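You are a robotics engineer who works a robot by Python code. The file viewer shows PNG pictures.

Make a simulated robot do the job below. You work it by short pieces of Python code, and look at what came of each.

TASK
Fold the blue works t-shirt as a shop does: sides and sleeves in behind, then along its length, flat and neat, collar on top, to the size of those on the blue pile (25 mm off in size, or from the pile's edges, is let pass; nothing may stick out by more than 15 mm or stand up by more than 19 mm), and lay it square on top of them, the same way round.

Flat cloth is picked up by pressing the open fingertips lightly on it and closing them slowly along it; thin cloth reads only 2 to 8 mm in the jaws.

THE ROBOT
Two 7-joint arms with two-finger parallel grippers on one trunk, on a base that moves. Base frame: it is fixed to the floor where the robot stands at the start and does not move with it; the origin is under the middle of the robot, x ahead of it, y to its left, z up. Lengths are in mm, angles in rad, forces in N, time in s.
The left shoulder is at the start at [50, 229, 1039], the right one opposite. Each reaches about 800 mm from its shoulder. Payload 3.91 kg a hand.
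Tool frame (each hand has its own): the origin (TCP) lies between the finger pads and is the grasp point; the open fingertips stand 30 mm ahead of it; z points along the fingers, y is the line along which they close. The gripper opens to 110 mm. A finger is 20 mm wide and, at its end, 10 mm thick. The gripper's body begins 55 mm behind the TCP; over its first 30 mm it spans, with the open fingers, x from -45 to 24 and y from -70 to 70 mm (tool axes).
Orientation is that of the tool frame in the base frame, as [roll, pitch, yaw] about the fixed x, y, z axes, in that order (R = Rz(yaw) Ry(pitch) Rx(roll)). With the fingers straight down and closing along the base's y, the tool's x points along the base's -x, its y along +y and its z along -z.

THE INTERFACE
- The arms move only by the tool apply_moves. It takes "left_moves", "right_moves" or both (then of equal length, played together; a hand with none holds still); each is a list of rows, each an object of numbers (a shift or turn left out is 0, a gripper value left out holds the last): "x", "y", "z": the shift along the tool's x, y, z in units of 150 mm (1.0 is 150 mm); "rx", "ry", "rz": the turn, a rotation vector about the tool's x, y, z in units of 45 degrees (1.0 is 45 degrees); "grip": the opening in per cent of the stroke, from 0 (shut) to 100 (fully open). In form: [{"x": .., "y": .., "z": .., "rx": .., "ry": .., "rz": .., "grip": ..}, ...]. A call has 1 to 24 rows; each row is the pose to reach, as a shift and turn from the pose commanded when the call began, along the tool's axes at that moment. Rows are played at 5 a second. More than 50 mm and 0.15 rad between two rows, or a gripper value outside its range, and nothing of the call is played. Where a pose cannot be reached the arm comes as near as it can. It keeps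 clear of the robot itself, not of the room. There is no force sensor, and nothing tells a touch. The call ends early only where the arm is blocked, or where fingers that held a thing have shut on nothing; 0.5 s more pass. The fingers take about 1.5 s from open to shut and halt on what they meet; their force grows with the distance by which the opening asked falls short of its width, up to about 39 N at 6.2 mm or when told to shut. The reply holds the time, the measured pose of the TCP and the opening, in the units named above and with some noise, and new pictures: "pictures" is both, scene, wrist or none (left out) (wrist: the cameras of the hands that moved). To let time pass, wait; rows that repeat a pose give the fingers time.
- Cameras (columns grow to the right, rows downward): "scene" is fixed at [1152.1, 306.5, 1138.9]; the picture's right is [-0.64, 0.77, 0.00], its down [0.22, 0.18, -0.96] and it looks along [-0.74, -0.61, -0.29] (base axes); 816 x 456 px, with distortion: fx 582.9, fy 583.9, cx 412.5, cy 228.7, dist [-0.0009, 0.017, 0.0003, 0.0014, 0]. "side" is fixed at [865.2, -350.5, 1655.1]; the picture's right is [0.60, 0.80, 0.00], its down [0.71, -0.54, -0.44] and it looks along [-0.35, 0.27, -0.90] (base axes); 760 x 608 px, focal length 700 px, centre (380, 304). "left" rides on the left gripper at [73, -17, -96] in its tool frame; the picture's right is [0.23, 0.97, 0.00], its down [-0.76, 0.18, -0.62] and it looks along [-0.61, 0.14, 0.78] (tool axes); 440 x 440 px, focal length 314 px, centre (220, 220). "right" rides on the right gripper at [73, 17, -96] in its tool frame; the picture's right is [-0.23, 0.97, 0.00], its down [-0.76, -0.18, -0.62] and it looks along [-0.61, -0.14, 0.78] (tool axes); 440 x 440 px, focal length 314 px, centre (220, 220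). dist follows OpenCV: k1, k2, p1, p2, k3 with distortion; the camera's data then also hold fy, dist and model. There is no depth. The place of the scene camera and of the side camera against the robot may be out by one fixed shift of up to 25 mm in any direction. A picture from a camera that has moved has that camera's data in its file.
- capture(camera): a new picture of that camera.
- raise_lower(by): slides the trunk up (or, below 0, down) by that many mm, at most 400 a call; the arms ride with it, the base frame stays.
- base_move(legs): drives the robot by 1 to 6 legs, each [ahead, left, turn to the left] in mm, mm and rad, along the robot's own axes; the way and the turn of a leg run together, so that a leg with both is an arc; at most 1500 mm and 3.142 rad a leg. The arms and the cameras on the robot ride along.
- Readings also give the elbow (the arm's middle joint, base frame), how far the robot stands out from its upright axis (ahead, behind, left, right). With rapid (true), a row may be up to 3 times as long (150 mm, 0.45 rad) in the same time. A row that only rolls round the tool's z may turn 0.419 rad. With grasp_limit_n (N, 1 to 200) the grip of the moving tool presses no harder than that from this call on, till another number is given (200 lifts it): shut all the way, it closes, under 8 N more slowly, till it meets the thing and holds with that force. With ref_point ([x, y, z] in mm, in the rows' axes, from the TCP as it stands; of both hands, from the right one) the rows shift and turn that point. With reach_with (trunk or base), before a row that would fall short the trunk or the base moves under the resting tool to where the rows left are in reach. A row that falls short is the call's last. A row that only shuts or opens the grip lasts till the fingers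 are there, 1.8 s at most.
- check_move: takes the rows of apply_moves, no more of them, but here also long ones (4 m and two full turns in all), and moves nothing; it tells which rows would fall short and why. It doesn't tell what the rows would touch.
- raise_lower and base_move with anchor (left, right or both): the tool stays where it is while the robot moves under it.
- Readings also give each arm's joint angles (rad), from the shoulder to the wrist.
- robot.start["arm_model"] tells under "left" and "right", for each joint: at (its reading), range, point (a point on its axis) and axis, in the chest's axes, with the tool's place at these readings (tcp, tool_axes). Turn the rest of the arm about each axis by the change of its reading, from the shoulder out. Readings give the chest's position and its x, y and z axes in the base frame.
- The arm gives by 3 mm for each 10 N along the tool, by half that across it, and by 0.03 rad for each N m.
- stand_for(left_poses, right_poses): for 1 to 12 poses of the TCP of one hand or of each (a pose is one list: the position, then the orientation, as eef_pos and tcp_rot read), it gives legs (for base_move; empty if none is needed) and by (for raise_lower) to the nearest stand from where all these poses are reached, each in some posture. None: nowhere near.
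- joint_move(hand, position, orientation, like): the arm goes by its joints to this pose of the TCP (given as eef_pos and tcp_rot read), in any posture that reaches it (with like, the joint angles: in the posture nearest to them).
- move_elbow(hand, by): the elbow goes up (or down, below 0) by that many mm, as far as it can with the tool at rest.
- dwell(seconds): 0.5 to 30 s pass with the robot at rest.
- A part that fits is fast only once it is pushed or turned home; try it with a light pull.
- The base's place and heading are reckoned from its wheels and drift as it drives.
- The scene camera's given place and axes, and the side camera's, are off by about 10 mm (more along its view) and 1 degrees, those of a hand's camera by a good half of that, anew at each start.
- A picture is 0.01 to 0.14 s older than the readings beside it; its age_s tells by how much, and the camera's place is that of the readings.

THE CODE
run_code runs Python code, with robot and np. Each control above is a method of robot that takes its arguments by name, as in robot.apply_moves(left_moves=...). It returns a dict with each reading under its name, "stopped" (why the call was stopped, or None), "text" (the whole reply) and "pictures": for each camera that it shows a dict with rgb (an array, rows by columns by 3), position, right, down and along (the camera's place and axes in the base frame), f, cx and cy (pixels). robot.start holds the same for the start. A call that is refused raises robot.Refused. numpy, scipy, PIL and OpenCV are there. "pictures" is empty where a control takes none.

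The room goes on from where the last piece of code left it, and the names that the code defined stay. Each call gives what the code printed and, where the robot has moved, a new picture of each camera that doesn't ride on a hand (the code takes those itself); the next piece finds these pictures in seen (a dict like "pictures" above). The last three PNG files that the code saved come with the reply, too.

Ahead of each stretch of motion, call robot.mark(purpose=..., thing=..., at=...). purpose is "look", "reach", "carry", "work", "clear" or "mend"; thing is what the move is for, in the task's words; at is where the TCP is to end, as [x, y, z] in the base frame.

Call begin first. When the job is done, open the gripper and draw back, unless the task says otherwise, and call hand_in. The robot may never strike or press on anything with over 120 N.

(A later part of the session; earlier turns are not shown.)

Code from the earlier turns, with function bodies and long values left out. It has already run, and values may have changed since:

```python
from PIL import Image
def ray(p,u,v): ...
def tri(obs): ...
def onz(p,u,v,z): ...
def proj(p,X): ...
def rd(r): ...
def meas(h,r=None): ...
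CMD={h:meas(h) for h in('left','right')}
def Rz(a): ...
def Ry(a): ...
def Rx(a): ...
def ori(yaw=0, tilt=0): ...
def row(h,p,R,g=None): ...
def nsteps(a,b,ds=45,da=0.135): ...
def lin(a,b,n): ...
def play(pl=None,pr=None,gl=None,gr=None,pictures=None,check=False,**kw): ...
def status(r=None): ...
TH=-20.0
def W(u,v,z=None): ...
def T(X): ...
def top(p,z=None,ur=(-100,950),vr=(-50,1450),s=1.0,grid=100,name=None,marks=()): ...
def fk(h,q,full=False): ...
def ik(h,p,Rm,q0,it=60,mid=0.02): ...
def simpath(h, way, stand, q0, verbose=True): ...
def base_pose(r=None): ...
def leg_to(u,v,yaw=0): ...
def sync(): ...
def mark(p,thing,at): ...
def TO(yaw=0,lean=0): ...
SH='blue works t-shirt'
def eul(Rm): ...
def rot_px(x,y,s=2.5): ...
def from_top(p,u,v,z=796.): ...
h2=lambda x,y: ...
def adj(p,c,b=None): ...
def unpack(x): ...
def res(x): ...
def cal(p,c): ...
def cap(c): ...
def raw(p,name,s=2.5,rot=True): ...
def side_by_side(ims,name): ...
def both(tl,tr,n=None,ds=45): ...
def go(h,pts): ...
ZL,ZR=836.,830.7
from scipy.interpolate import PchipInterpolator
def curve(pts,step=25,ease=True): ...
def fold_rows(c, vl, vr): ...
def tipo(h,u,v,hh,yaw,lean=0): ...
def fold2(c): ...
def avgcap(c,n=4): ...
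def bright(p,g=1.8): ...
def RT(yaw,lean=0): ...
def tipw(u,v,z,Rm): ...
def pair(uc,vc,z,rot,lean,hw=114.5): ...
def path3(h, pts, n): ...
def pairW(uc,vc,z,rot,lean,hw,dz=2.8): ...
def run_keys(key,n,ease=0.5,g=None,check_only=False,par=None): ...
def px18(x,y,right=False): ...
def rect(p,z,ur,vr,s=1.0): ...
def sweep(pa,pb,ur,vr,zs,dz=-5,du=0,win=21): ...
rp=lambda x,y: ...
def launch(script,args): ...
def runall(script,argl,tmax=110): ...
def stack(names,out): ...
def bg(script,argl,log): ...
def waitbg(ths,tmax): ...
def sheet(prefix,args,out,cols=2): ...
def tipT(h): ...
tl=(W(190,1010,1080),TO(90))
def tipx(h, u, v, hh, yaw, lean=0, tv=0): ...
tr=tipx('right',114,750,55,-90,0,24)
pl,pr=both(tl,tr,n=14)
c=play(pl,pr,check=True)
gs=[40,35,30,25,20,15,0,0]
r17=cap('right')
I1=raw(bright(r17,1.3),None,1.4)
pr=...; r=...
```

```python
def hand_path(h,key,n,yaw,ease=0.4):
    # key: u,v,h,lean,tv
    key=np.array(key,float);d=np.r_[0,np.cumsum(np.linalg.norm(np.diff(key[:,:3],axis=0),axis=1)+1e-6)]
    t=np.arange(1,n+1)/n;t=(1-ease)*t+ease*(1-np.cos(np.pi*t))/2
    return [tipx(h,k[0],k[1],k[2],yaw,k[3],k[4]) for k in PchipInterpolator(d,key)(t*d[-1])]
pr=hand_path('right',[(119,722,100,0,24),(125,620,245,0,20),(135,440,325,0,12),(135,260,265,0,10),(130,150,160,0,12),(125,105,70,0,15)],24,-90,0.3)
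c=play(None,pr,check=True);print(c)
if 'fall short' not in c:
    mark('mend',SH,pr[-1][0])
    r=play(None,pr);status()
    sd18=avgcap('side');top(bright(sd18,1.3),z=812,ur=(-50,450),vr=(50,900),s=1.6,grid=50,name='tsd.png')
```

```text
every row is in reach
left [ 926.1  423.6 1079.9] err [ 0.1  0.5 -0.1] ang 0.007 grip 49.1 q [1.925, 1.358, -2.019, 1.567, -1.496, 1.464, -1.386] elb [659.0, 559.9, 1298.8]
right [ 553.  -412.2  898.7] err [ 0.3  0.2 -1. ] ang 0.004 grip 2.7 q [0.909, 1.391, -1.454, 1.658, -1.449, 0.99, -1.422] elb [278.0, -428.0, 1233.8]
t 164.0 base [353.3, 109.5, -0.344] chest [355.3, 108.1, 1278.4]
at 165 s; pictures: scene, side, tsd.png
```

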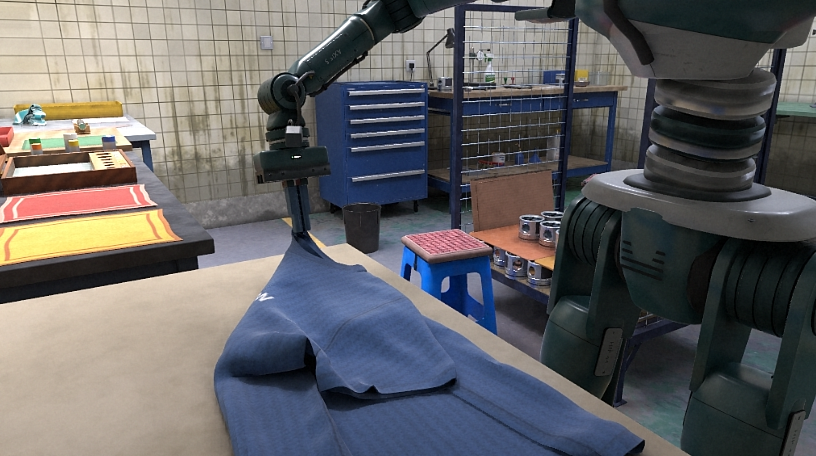

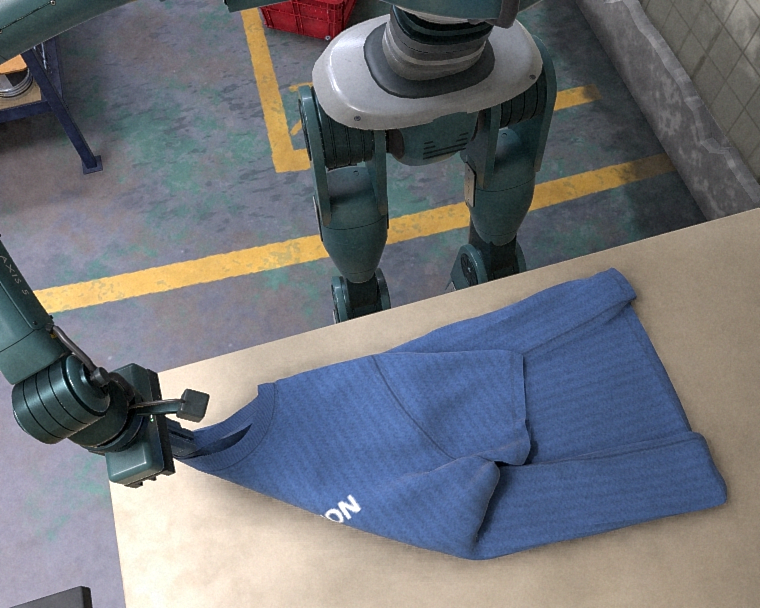

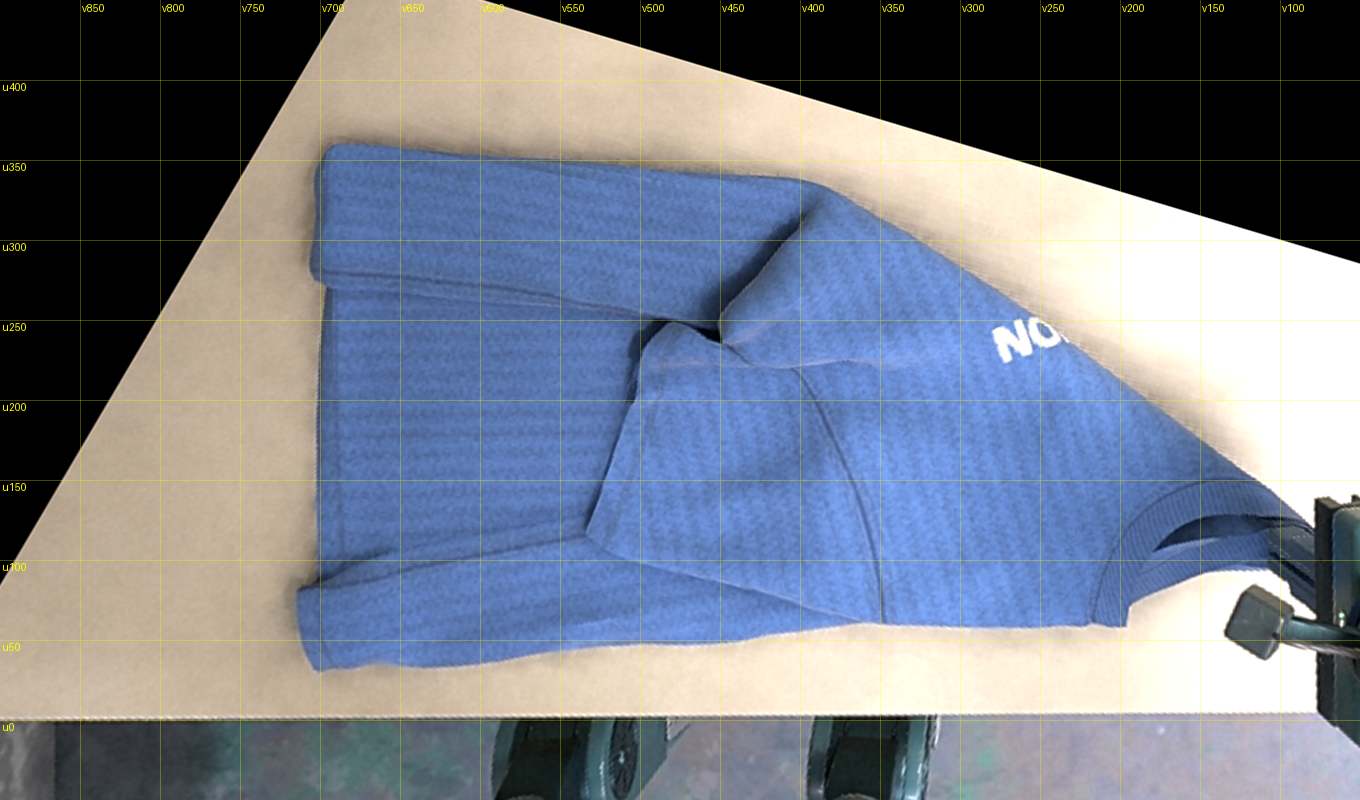

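```python
pl=hand_path('left',[(190,1010,244,0,0),(120,820,170,0,0),(66,700,70,0,0),(62,686,15,0,0),(62,686,-2,0,0)],18,90,0.6)
c=play(pl,check=True);print(c)
if 'fall short' not in c:
    mark('mend',SH,pl[-1][0])
    r=play(pl);status()
    I1=raw(bright(cap('left'),1.3),None,1.3)
    e=meas('left')[0][2]-CMD['left'][0][2];hh=-2+e-3 if e>0.8 else -5
    gs=[40,35,30,25,20,15,0,0]
    r=play([tipx('left',62,686,hh+0.05*i,90) for i in range(len(gs))],None,gs);print(r['left_grip_width'],meas('left')[0]-CMD['left'][0])
    side_by_side([I1,raw(bright(cap('left'),1.3),None,1.3)],'raw.png')
```

```text
every row is in reach
left [694.8 162.3 836.3] err [-0.1 -0.1  2.3] ang 0.008 grip 49.1 q [1.281, 0.703, -2.164, 2.021, -2.203, 1.012, 0.002] elb [763.9, 402.9, 1193.7]
right [ 552.8 -412.4  899.3] err [ 0.1 -0.  -0.4] ang 0.003 grip 2.7 q [0.99, 1.398, -1.536, 1.667, -1.436, 0.984, -1.419] elb [279.1, -429.1, 1234.9]
t 171.1 base [353.3, 109.5, -0.344] chest [354.9, 107.8, 1275.0]
8.2 [ 1.1 -1.   2.6]
at 179 s; pictures: scene, side, raw.png
```

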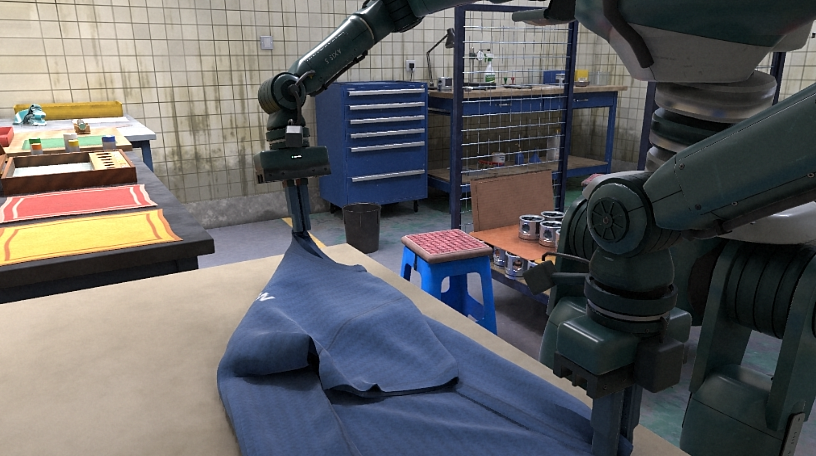

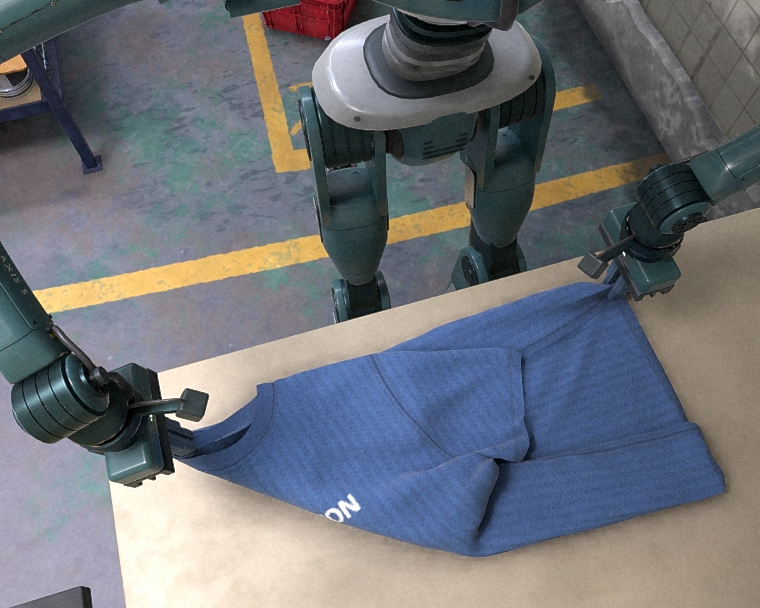

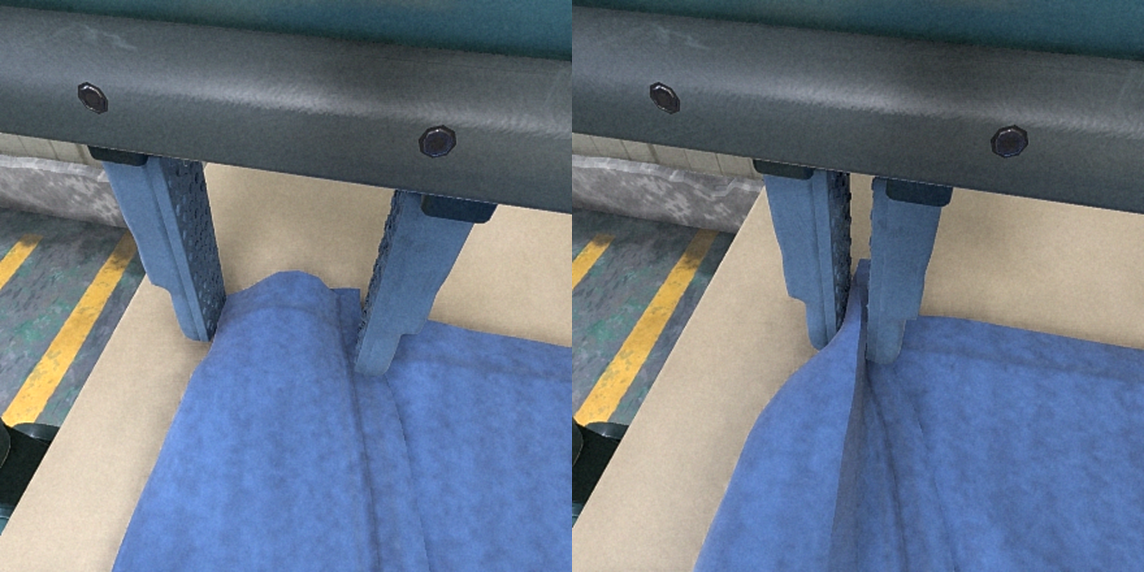

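```python
pl=hand_path('left',[(62,686,-2,0,0),(66,725,50,0,0),(85,760,160,3,0),(130,775,340,12,0)],18,90)
pr=hand_path('right',[(125,105,70,0,15),(120,110,100,0,15),(118,120,160,3,15),(130,130,295,12,15)],18,-90)
print([round(float(np.linalg.norm((a[0]+30*a[1][:,2])-(b[0]+30*b[1][:,2])))) for a,b in zip(pl,pr)])
c=play(pl,pr,check=True);print(c)
if 'fall short' not in c:
    mark('mend',SH,pl[-1][0])
    r=play(pl,pr);status()
```

```text
[596, 604, 612, 618, 624, 629, 633, 637, 639, 640, 642, 643, 644, 645, 646, 646, 647, 647]
every row is in reach
left [ 783.7  224.7 1176.1] err [ 0.3 -0.2  0.8] ang 0.006 grip 7.0 q [2.108, 1.199, -1.827, 2.292, -1.445, 1.531, -0.503] elb [684.1, 531.9, 1338.1]
right [ 560.7 -387.8 1124.4] err [0.4 0.7 0.4] ang 0.009 grip 2.7 q [1.253, 1.674, -1.178, 2.047, -1.328, 1.339, -1.236] elb [208.0, -412.1, 1286.9]
t 183.5 base [353.3, 109.5, -0.344] chest [355.3, 108.1, 1275.1]
at 184 s; pictures: scene, side
```

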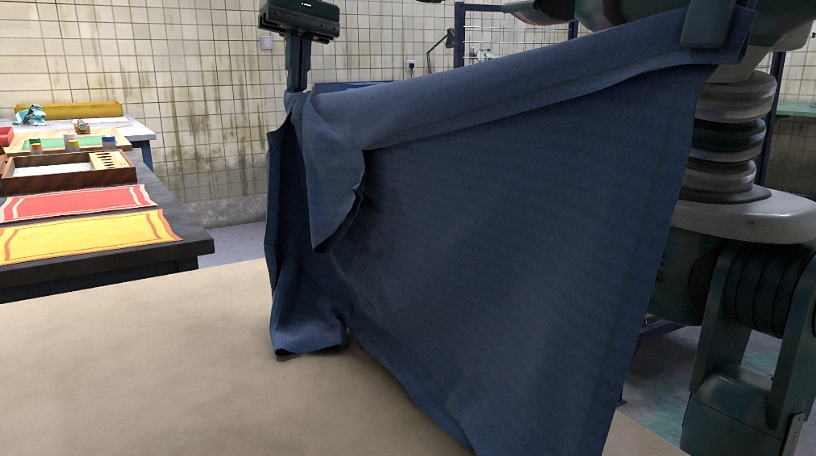

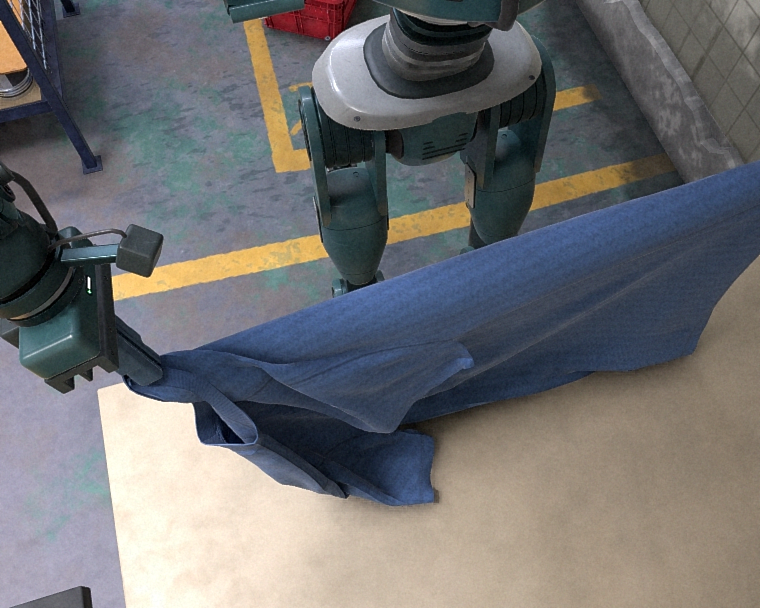

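```python
pl=hand_path('left',[(130,775,340,12,0),(120,778,450,26,0),(105,780,540,40,0)],12,90)
pr=hand_path('right',[(130,130,295,12,15),(120,129,400,26,15),(105,128,490,40,15)],12,-90)
c=play(pl,pr,check=True);print(c)
if 'fall short' not in c:
    r=play(pl,pr);status()
```

```text
every row is in reach
left [ 748.8  242.4 1368.7] err [-0.5 -0.2 -0.3] ang 0.004 grip 7.0 q [2.538, 1.232, -1.531, 2.304, -1.302, 1.728, -0.48] elb [642.0, 550.8, 1376.0]
right [ 523.4 -376.6 1312.3] err [-0.9  1.  -0.6] ang 0.005 grip 2.7 q [1.625, 1.876, -0.923, 2.164, -1.152, 1.407, -1.26] elb [146.9, -380.1, 1284.0]
t 187.9 base [353.3, 109.5, -0.344] chest [355.5, 107.9, 1275.8]
at 188 s; pictures: scene, side
```

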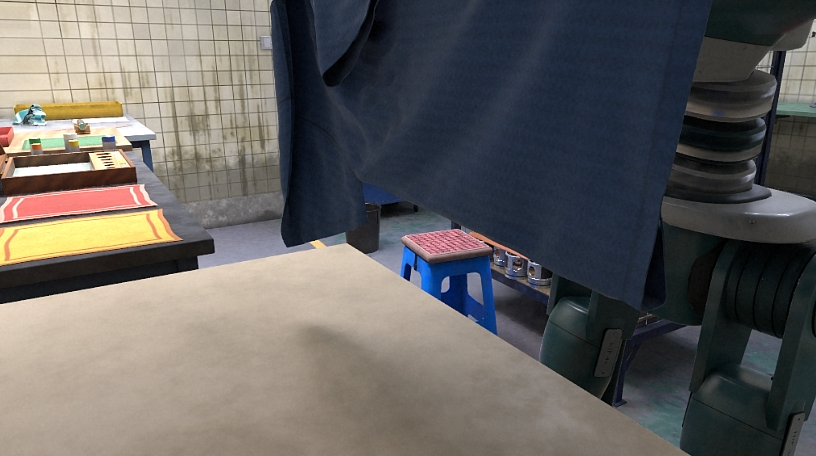

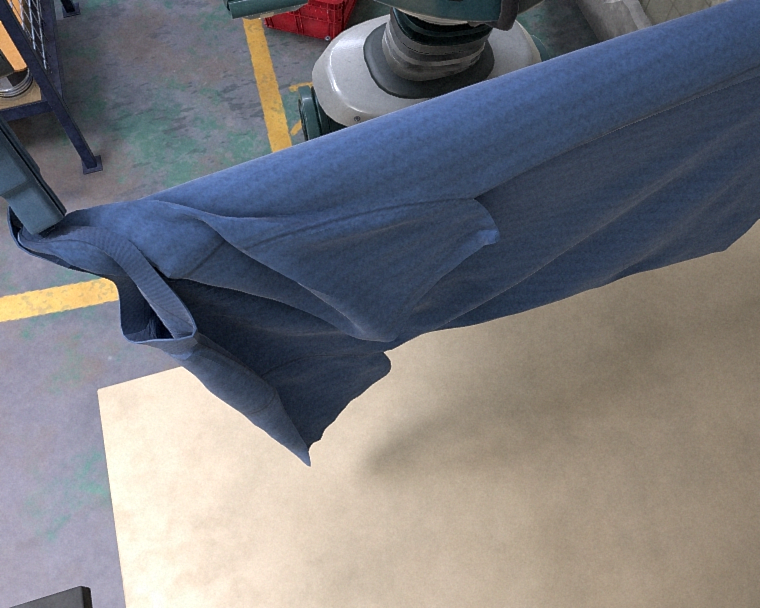

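```python
sd19=avgcap('side',2);sc19=avgcap('scene',2)
for nm,a,b in[('sleeve tip',(310,465),(287,246)),('sleeve low',(389,358),(365,224)),('hemB',(724,250),(641,309)),('pit',(385,352),(365,182)),('shoulder',(272,397),(283,98))]:
    X,e=tri([(sd19,*a),(sc19,*b)]);print(nm,T(X),e)
side_by_side([raw(bright(cap('left'),1.4),None,1.5),raw(bright(cap('right'),1.4),None,1.5)],'raw.png')
```

```text
sleeve tip [196.9 237.8 890.7] [0.9, 0.9]
sleeve low [126.5 348.7 940.6] [4.6, 4.6]
hemB [119.3 745.  974.7] [1.5, 1.5]
pit [130.2 342.9 989.6] [3.1, 3.1]
shoulder [ 184.8  225.3 1086.8] [0.3, 0.3]
at 189 s; pictures: raw.png
```

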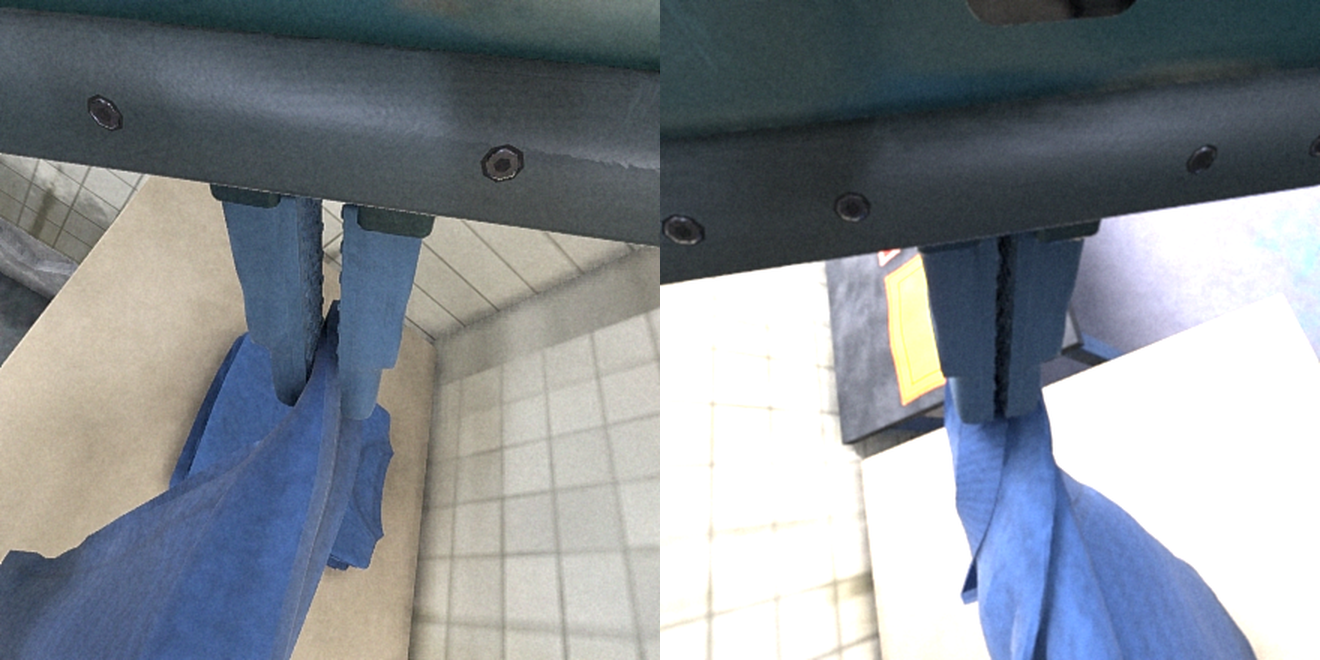

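```python
pl=hand_path('left',[(105,780,540,40,0),(108,778,605,48,0)],7,90)
pr=hand_path('right',[(105,128,490,40,15),(108,131,470,40,8)],7,-90)
print([round(float(np.linalg.norm((a[0]+30*a[1][:,2])-(b[0]+30*b[1][:,2])))) for a,b in zip(pl,pr)])
c=play(pl,pr,check=True);print(c)
if 'fall short' not in c:
    r=play(pl,pr);status()
```

```text
[655, 655, 656, 658, 659, 661, 662]
every row is in reach
left [ 748.   241.1 1430.6] err [-0.6  0.3 -0.5] ang 0.005 grip 7.0 q [2.625, 1.166, -1.48, 2.194, -1.326, 1.751, -0.518] elb [638.9, 542.9, 1398.1]
right [ 528.7 -370.7 1293.4] err [-0.2  1.5 -0.1] ang 0.007 grip 2.7 q [1.585, 1.876, -0.913, 2.267, -1.29, 1.388, -1.143] elb [147.8, -380.1, 1286.1]
t 190.9 base [353.3, 109.5, -0.344] chest [355.5, 107.9, 1274.6]
at 191 s; pictures: scene, side
```

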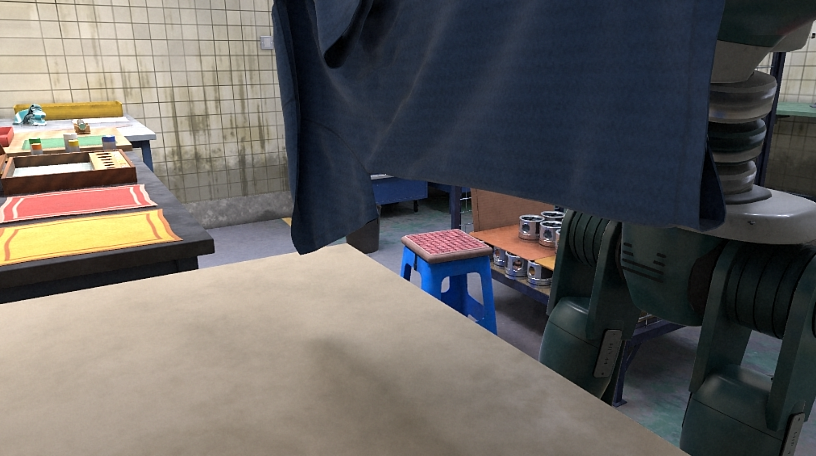

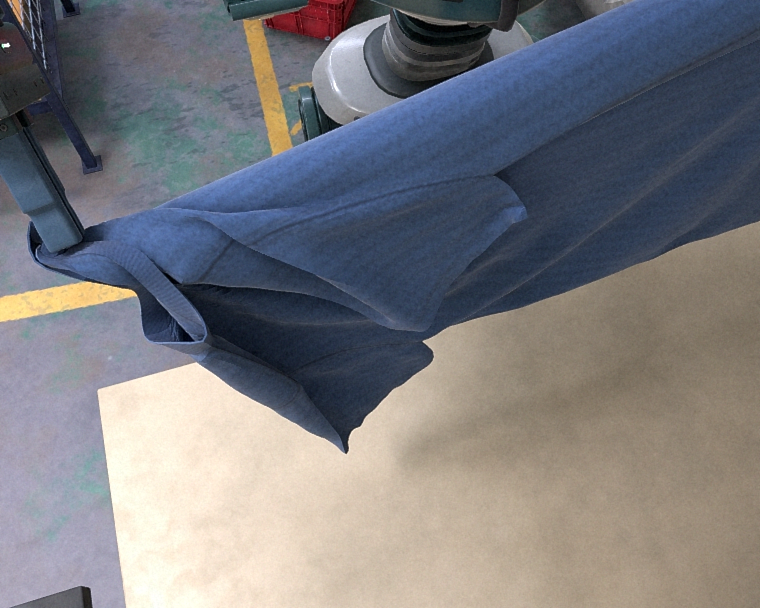

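```python
mark('mend',SH,W(470,810,880))
r=rd(robot.base_move(legs=[[-115.,-30.,0.]]));print(r['stopped']);sync()
a,b_=tipT('left'),tipT('right');print(a,b_,T(np.r_[base_pose()[:2],0]))
hl,hr=a[2]-806,b_[2]-800.7
pl=hand_path('left',[(a[0],a[1],hl,48,0),(a[0]+12,a[1]+5,490,38,0),(105,775,365,30,0),(230,800,240,30,0),(345,815,130,35,0)],24,90,0.3)
pr=hand_path('right',[(b_[0],b_[1],hr,40,8),(b_[0]+15,b_[1],390,34,8),(115,128,295,30,8),(230,152,185,30,8),(325,166,95,35,8)],24,-90,0.3)
print([round(float(np.linalg.norm((x[0]+30*x[1][:,2])-(y[0]+30*y[1][:,2])))) for x,y in zip(pl,pr)])
c=play(pl,pr,check=True);print(c)
if 'fall short' not in c:
    r=play(pl,pr);status()
```

```text
None
[  -8.5  748.6 1410.8] [  -9.8  103.8 1270.9] [-358.3  489.6    0. ]
[660, 659, 660, 660, 660, 659, 657, 655, 653, 652, 651, 651, 651, 651, 651, 651, 651, 651, 651, 651, 651, 651, 651, 651]
every row is in reach
left [988.1 191.8 962.1] err [-0.7 -0.9  1.5] ang 0.004 grip 7.0 q [1.447, 0.637, -1.929, 0.995, -1.756, 0.602, -1.0] elb [660.8, 390.2, 1235.9]
right [ 746.5 -414.2  920.2] err [-0.2  0.1  0.2] ang 0.007 grip 2.7 q [1.089, 0.695, -1.349, 0.97, -1.843, 0.663, -1.335] elb [351.0, -360.0, 1163.2]
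t 198.4 base [232.5, 121.6, -0.35] chest [235.5, 121.0, 1275.0]
at 199 s; pictures: scene, side
```

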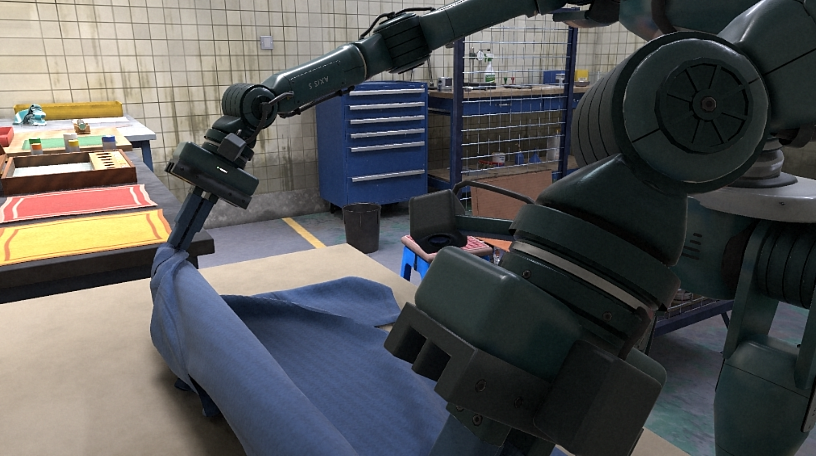

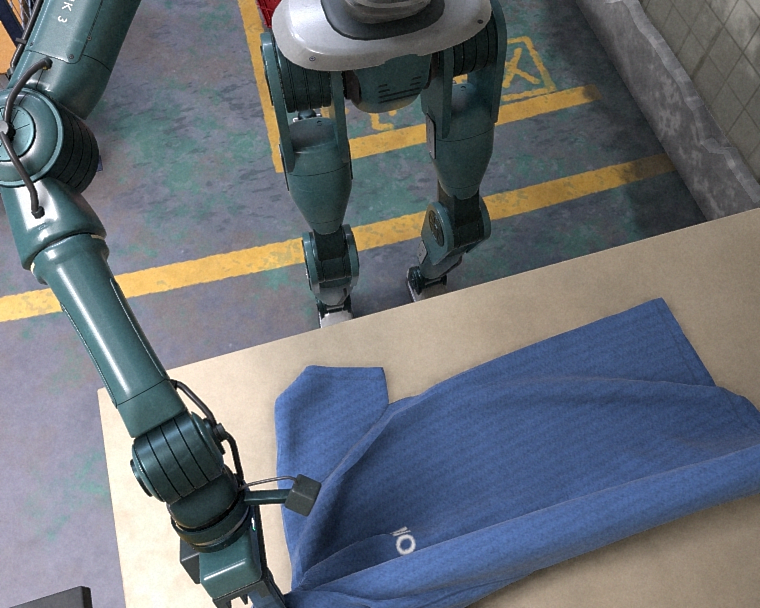

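```python
r=rd(robot.base_move(legs=[leg_to(-243,490,0)]));print(r['stopped']);sync()
a,b_=tipT('left'),tipT('right');print(a,b_,T(np.r_[base_pose()[:2],0]))
sd20=avgcap('side',2);top(bright(sd20,1.3),z=806,ur=(-50,500),vr=(50,900),s=1.6,grid=50,name='tsd.png')
```

```text
None
[460.1 815.  935.6] [440.1 166.6 896.1] [-241.6  493.3    0. ]
at 201 s; pictures: scene, side, tsd.png
```

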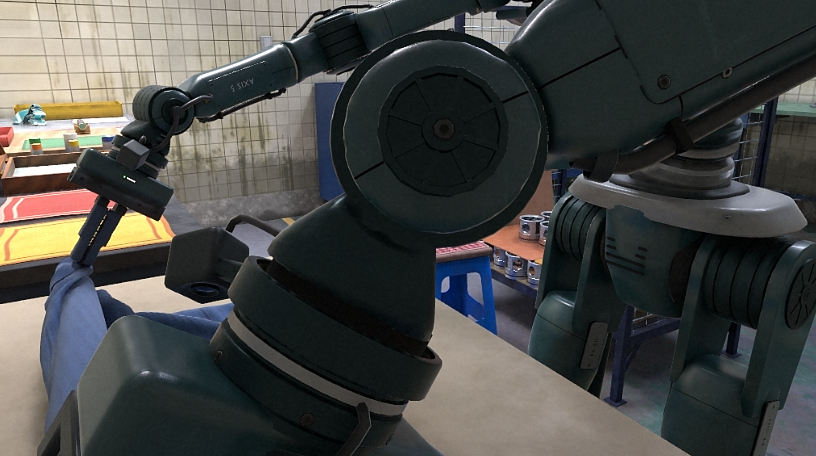

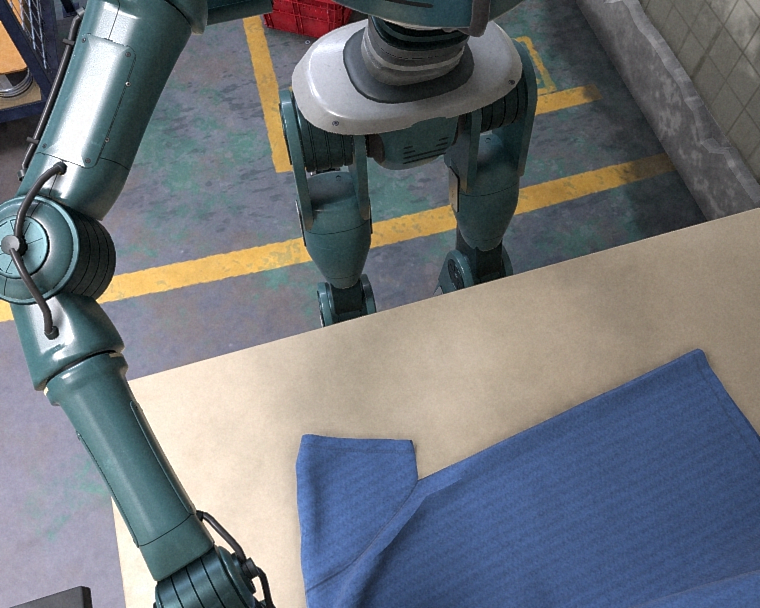

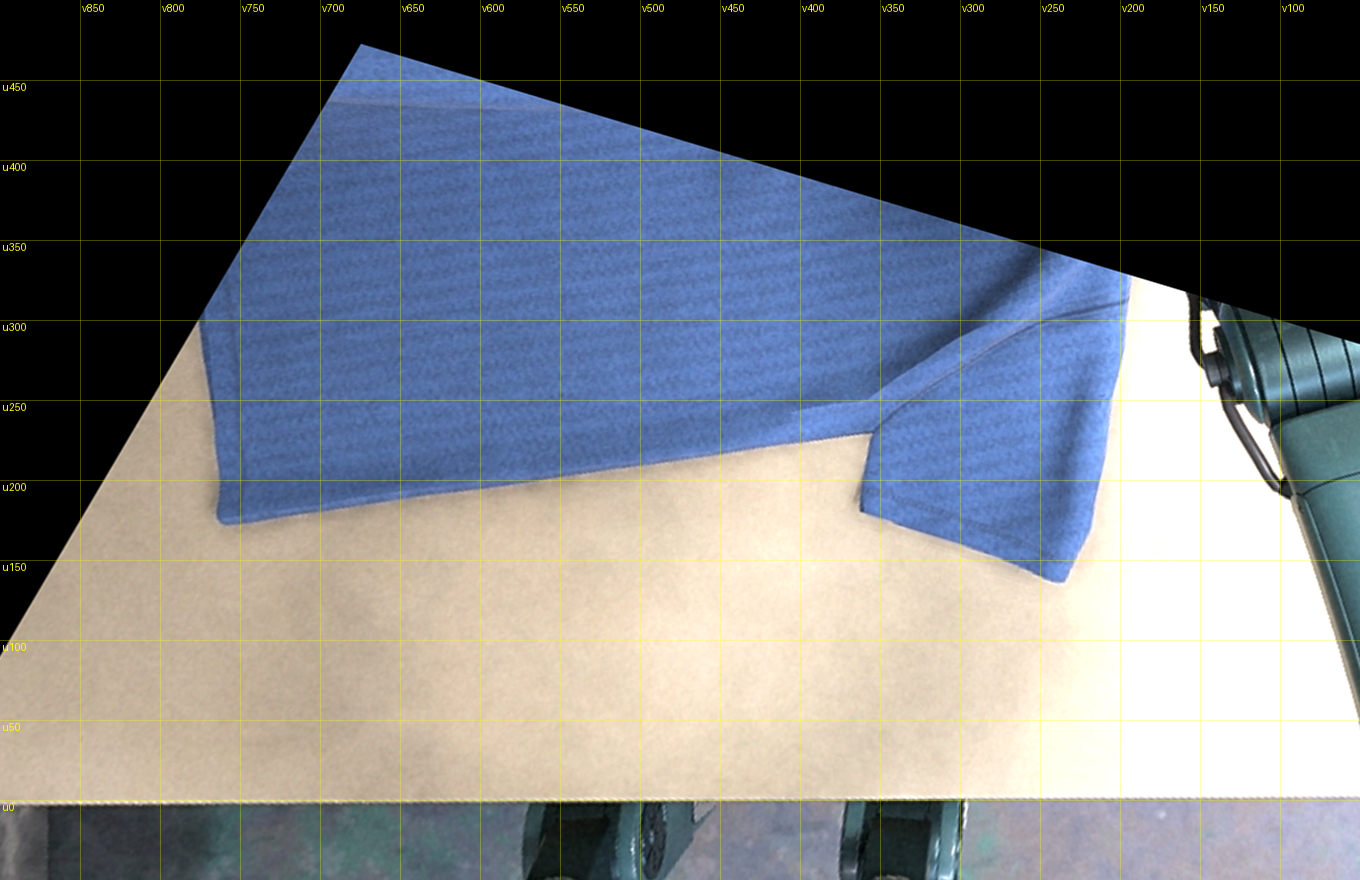

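```python
pl=hand_path('left',[(a[0],a[1],a[2]-806,35,0),(497,812,45,47,0)],7,90)
pr=hand_path('right',[(b_[0],b_[1],b_[2]-800.7,35,8),(485,160,40,47,8)],7,-90)
gl=[0]*6+[15];
pl+=[tipx('left',496,812,46,90,46),tipx('left',494,812,50,90,45)];pr+=[tipx('right',484,160,41,-90,46,8),tipx('right',482,160,45,-90,45,8)];gl+=[30,40]
pl+=hand_path('left',[(494,812,50,45,0),(450,805,110,32,0),(370,785,160,14,0),(290,760,150,0,0)],14,90)
pr+=hand_path('right',[(482,160,45,45,8),(445,165,110,32,5),(390,185,170,14,2),(345,215,175,0,0)],14,-90);gl+=[45]*14
c=play(pl,pr,gl,gl,check=True);print(c)
if 'fall short' not in c:
    r=play(pl,pr,gl,gl);status()
    r21=avgcap('right',3);l21=avgcap('left',2);sc21=avgcap('scene',2)
    side_by_side([top(bright(l21,1.3),z=808,ur=(100,550),vr=(650,900),s=2,grid=50),top(bright(r21,1.5),z=805,ur=(100,550),vr=(50,350),s=2,grid=50)],'top.png')
    side_by_side([raw(bright(r21,1.5),None,1.8),Image.fromarray(bright(sc21,1.7)['rgb'][230:430,0:330]).resize((990,600),Image.BICUBIC)],'raw.png')
```

```text
every row is in reach
left [933.6 154.2 986.5] err [-0.8  0.2  0.5] ang 0.006 grip 49.9 q [1.618, 0.742, -1.967, 1.419, -1.48, 1.215, -0.915] elb [764.1, 381.1, 1277.9]
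right [ 799.5 -376.3 1006.4] err [-0.2  0.7  0.7] ang 0.008 grip 49.5 q [1.375, 0.618, -1.475, 1.096, -1.71, 1.48, -1.098] elb [500.0, -393.1, 1225.0]
t 206.2 base [344.1, 85.0, -0.348] chest [344.6, 82.5, 1274.9]
at 206 s; pictures: scene, side, top.png, raw.png
```

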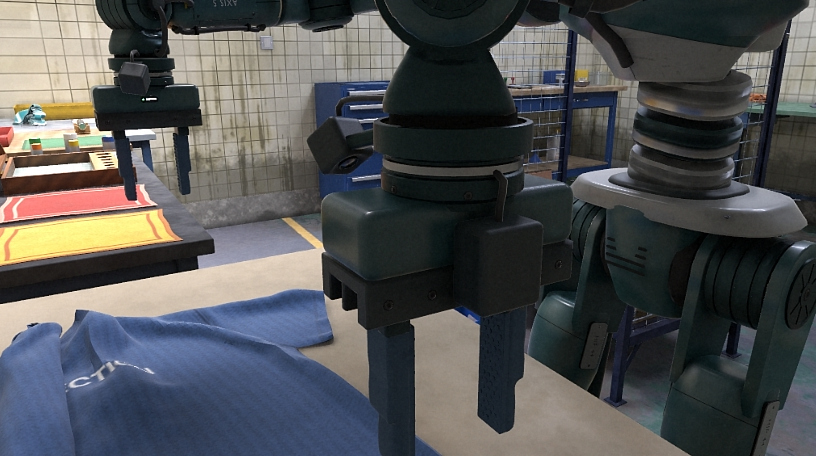

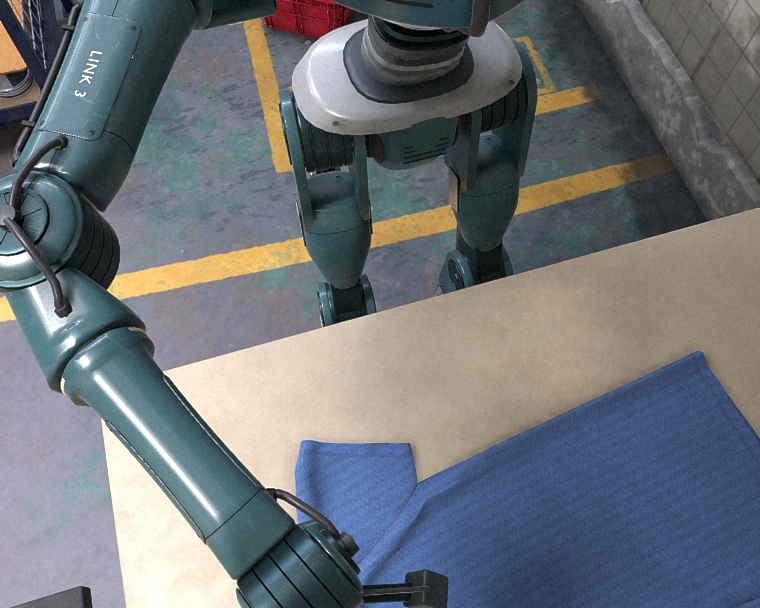

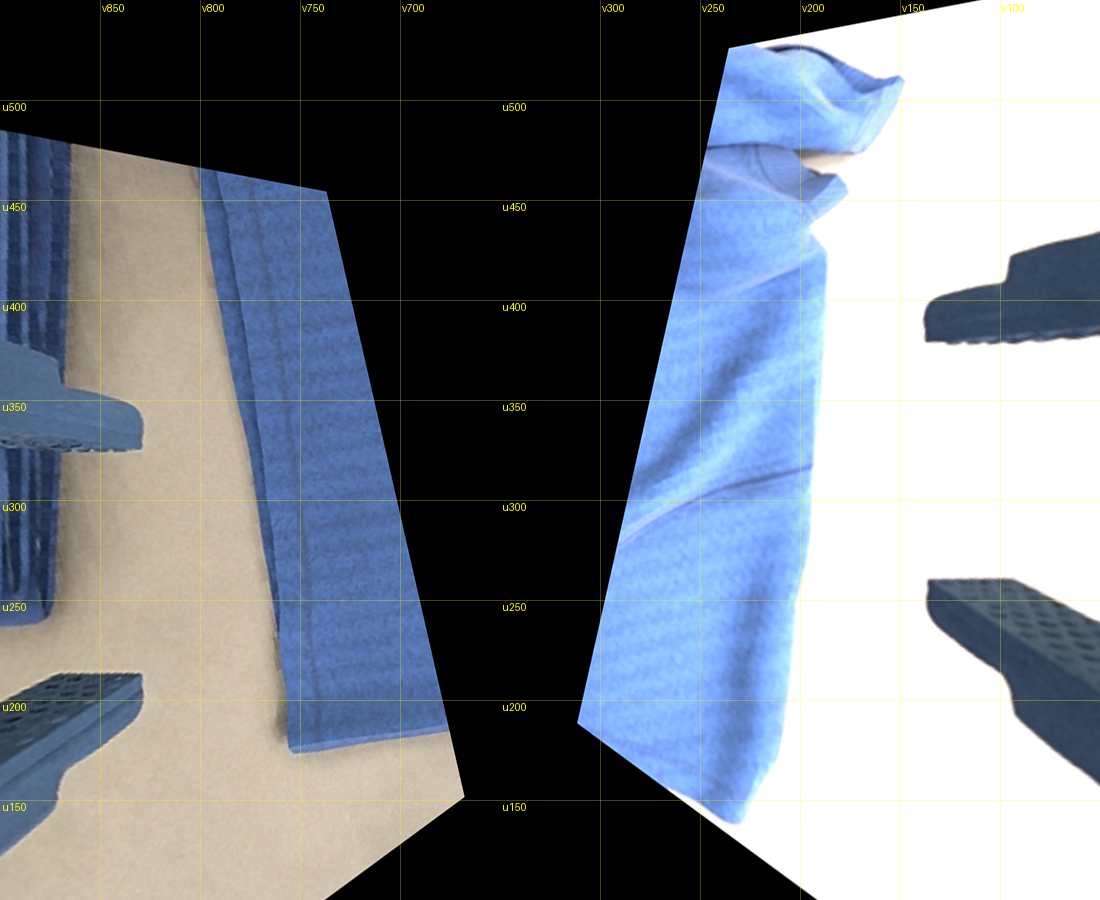

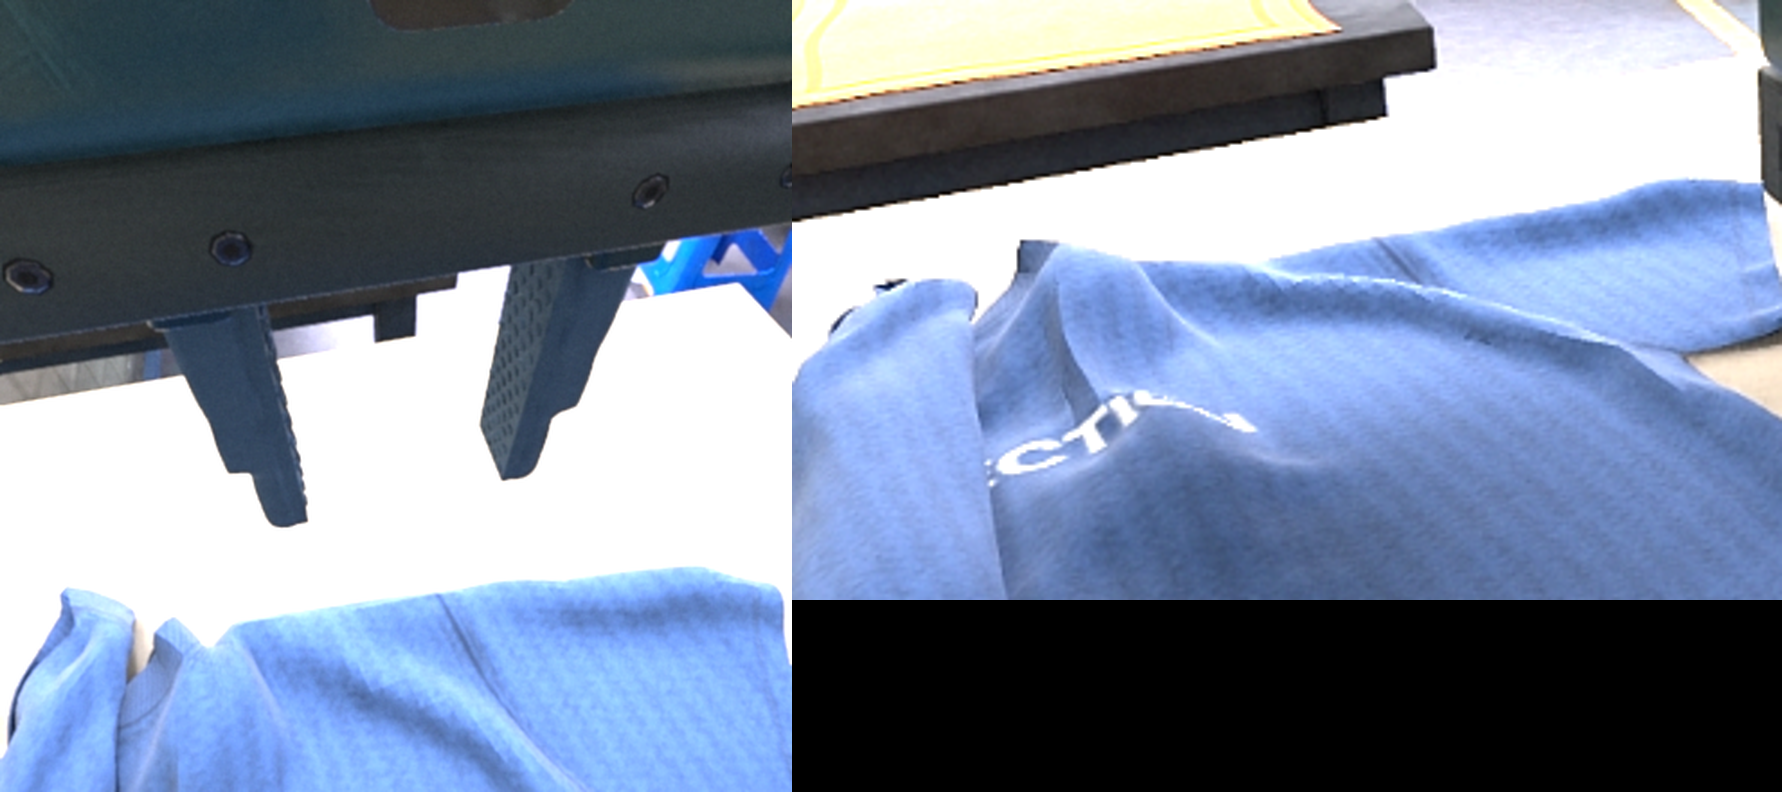

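```python
pr=hand_path('right',[(345,215,175,0,0),(343,258,80,0,0),(342,266,20,0,0),(342,266,-2,0,0)],10,-90,0.6)
c=play(None,pr,check=True);print(c)
if 'fall short' not in c:
    mark('mend',SH,pr[-1][0])
    r=play(None,pr);e=meas('right')[0][2]-CMD['right'][0][2];print(e)
    hh=-2+e-2.5 if e>0.8 else -4
    gs=[40,35,30,25,20,15,0,0]
    r=play(None,[tipx('right',342,266,hh+0.05*i,-90) for i in range(len(gs))],None,gs);print(r['right_grip_width'],meas('right')[0]-CMD['right'][0])
    if r['right_grip_width']>2:
        pr=hand_path('right',[(342,266,hh,0,0),(338,262,70,0,0),(325,250,150,0,0)],9,-90)
        r=play(None,pr);print(r['right_grip_width'])
        raw(bright(cap('right'),1.1),'raw.png',1.8)
```

```text
every row is in reach
1.8000000000000682
5.5 [0.6 0.2 2.2]
3.9
at 219 s; pictures: scene, side, raw.png
```

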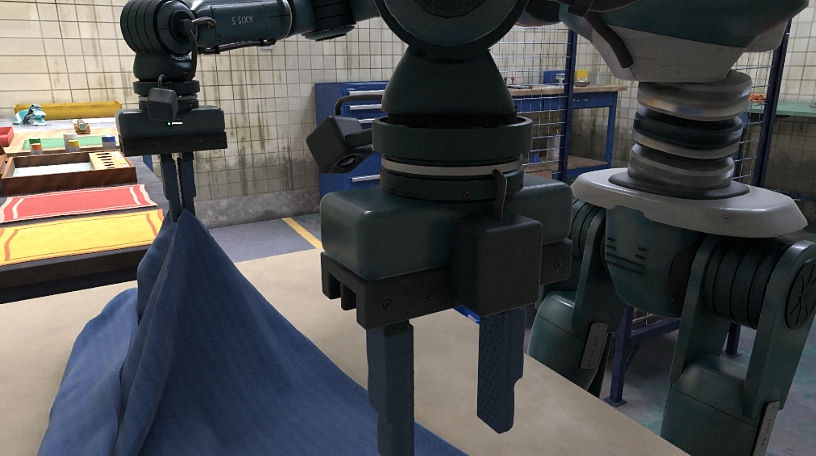

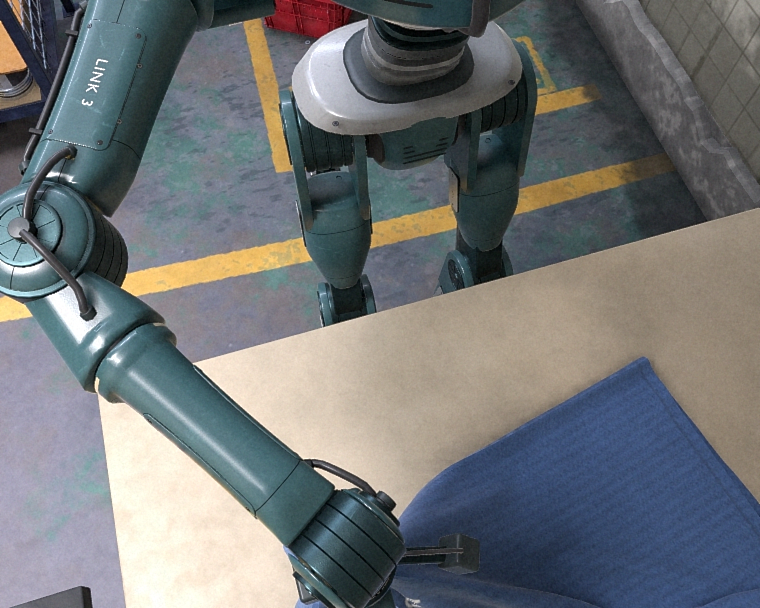

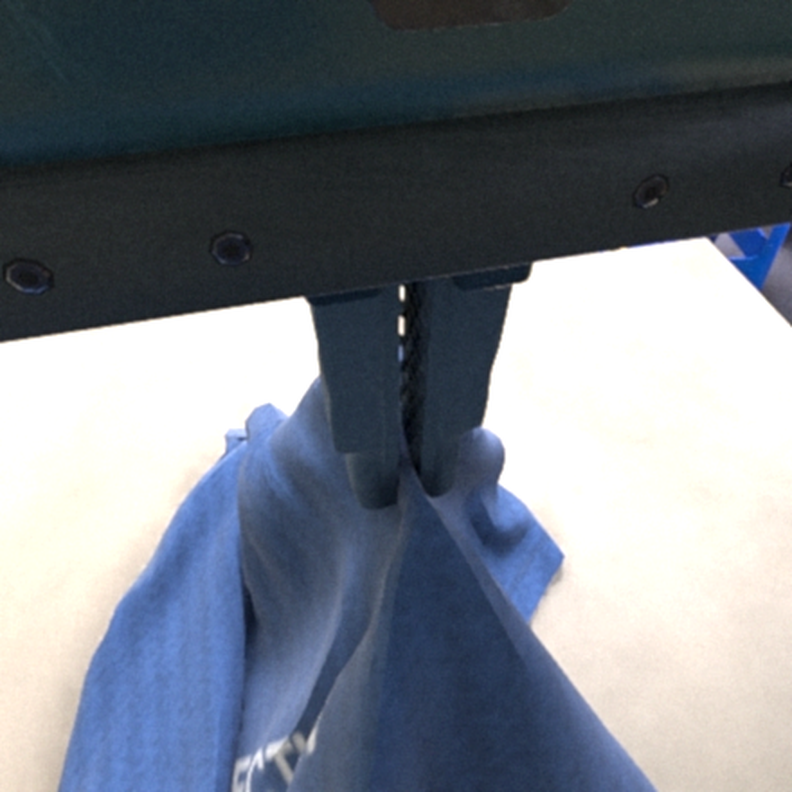

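```python
pr=hand_path('right',[(325,250,150,0,0),(320,290,120,0,0),(312,350,55,0,0),(306,395,18,0,0)],12,-90)
g=[0]*12
pr+=[tipx('right',306,395,hh,-90) for hh in(19,22,30)];g+=[20,35,45]
pr+=hand_path('right',[(306,395,30,0,0),(306,385,100,0,0),(315,335,170,0,0)],7,-90);g+=[45]*7
c=play(None,pr,None,g,check=True);print(c)
if 'fall short' not in c:
    r=play(None,pr,None,g)
    r21=avgcap('right',3);sd21=avgcap('side',2)
    side_by_side([raw(r21,None,1.8),top(r21,z=808,ur=(130,530),vr=(130,430),s=2,grid=50)],'raw.png')
```

```text
every row is in reach
at 224 s; pictures: scene, side, raw.png
```

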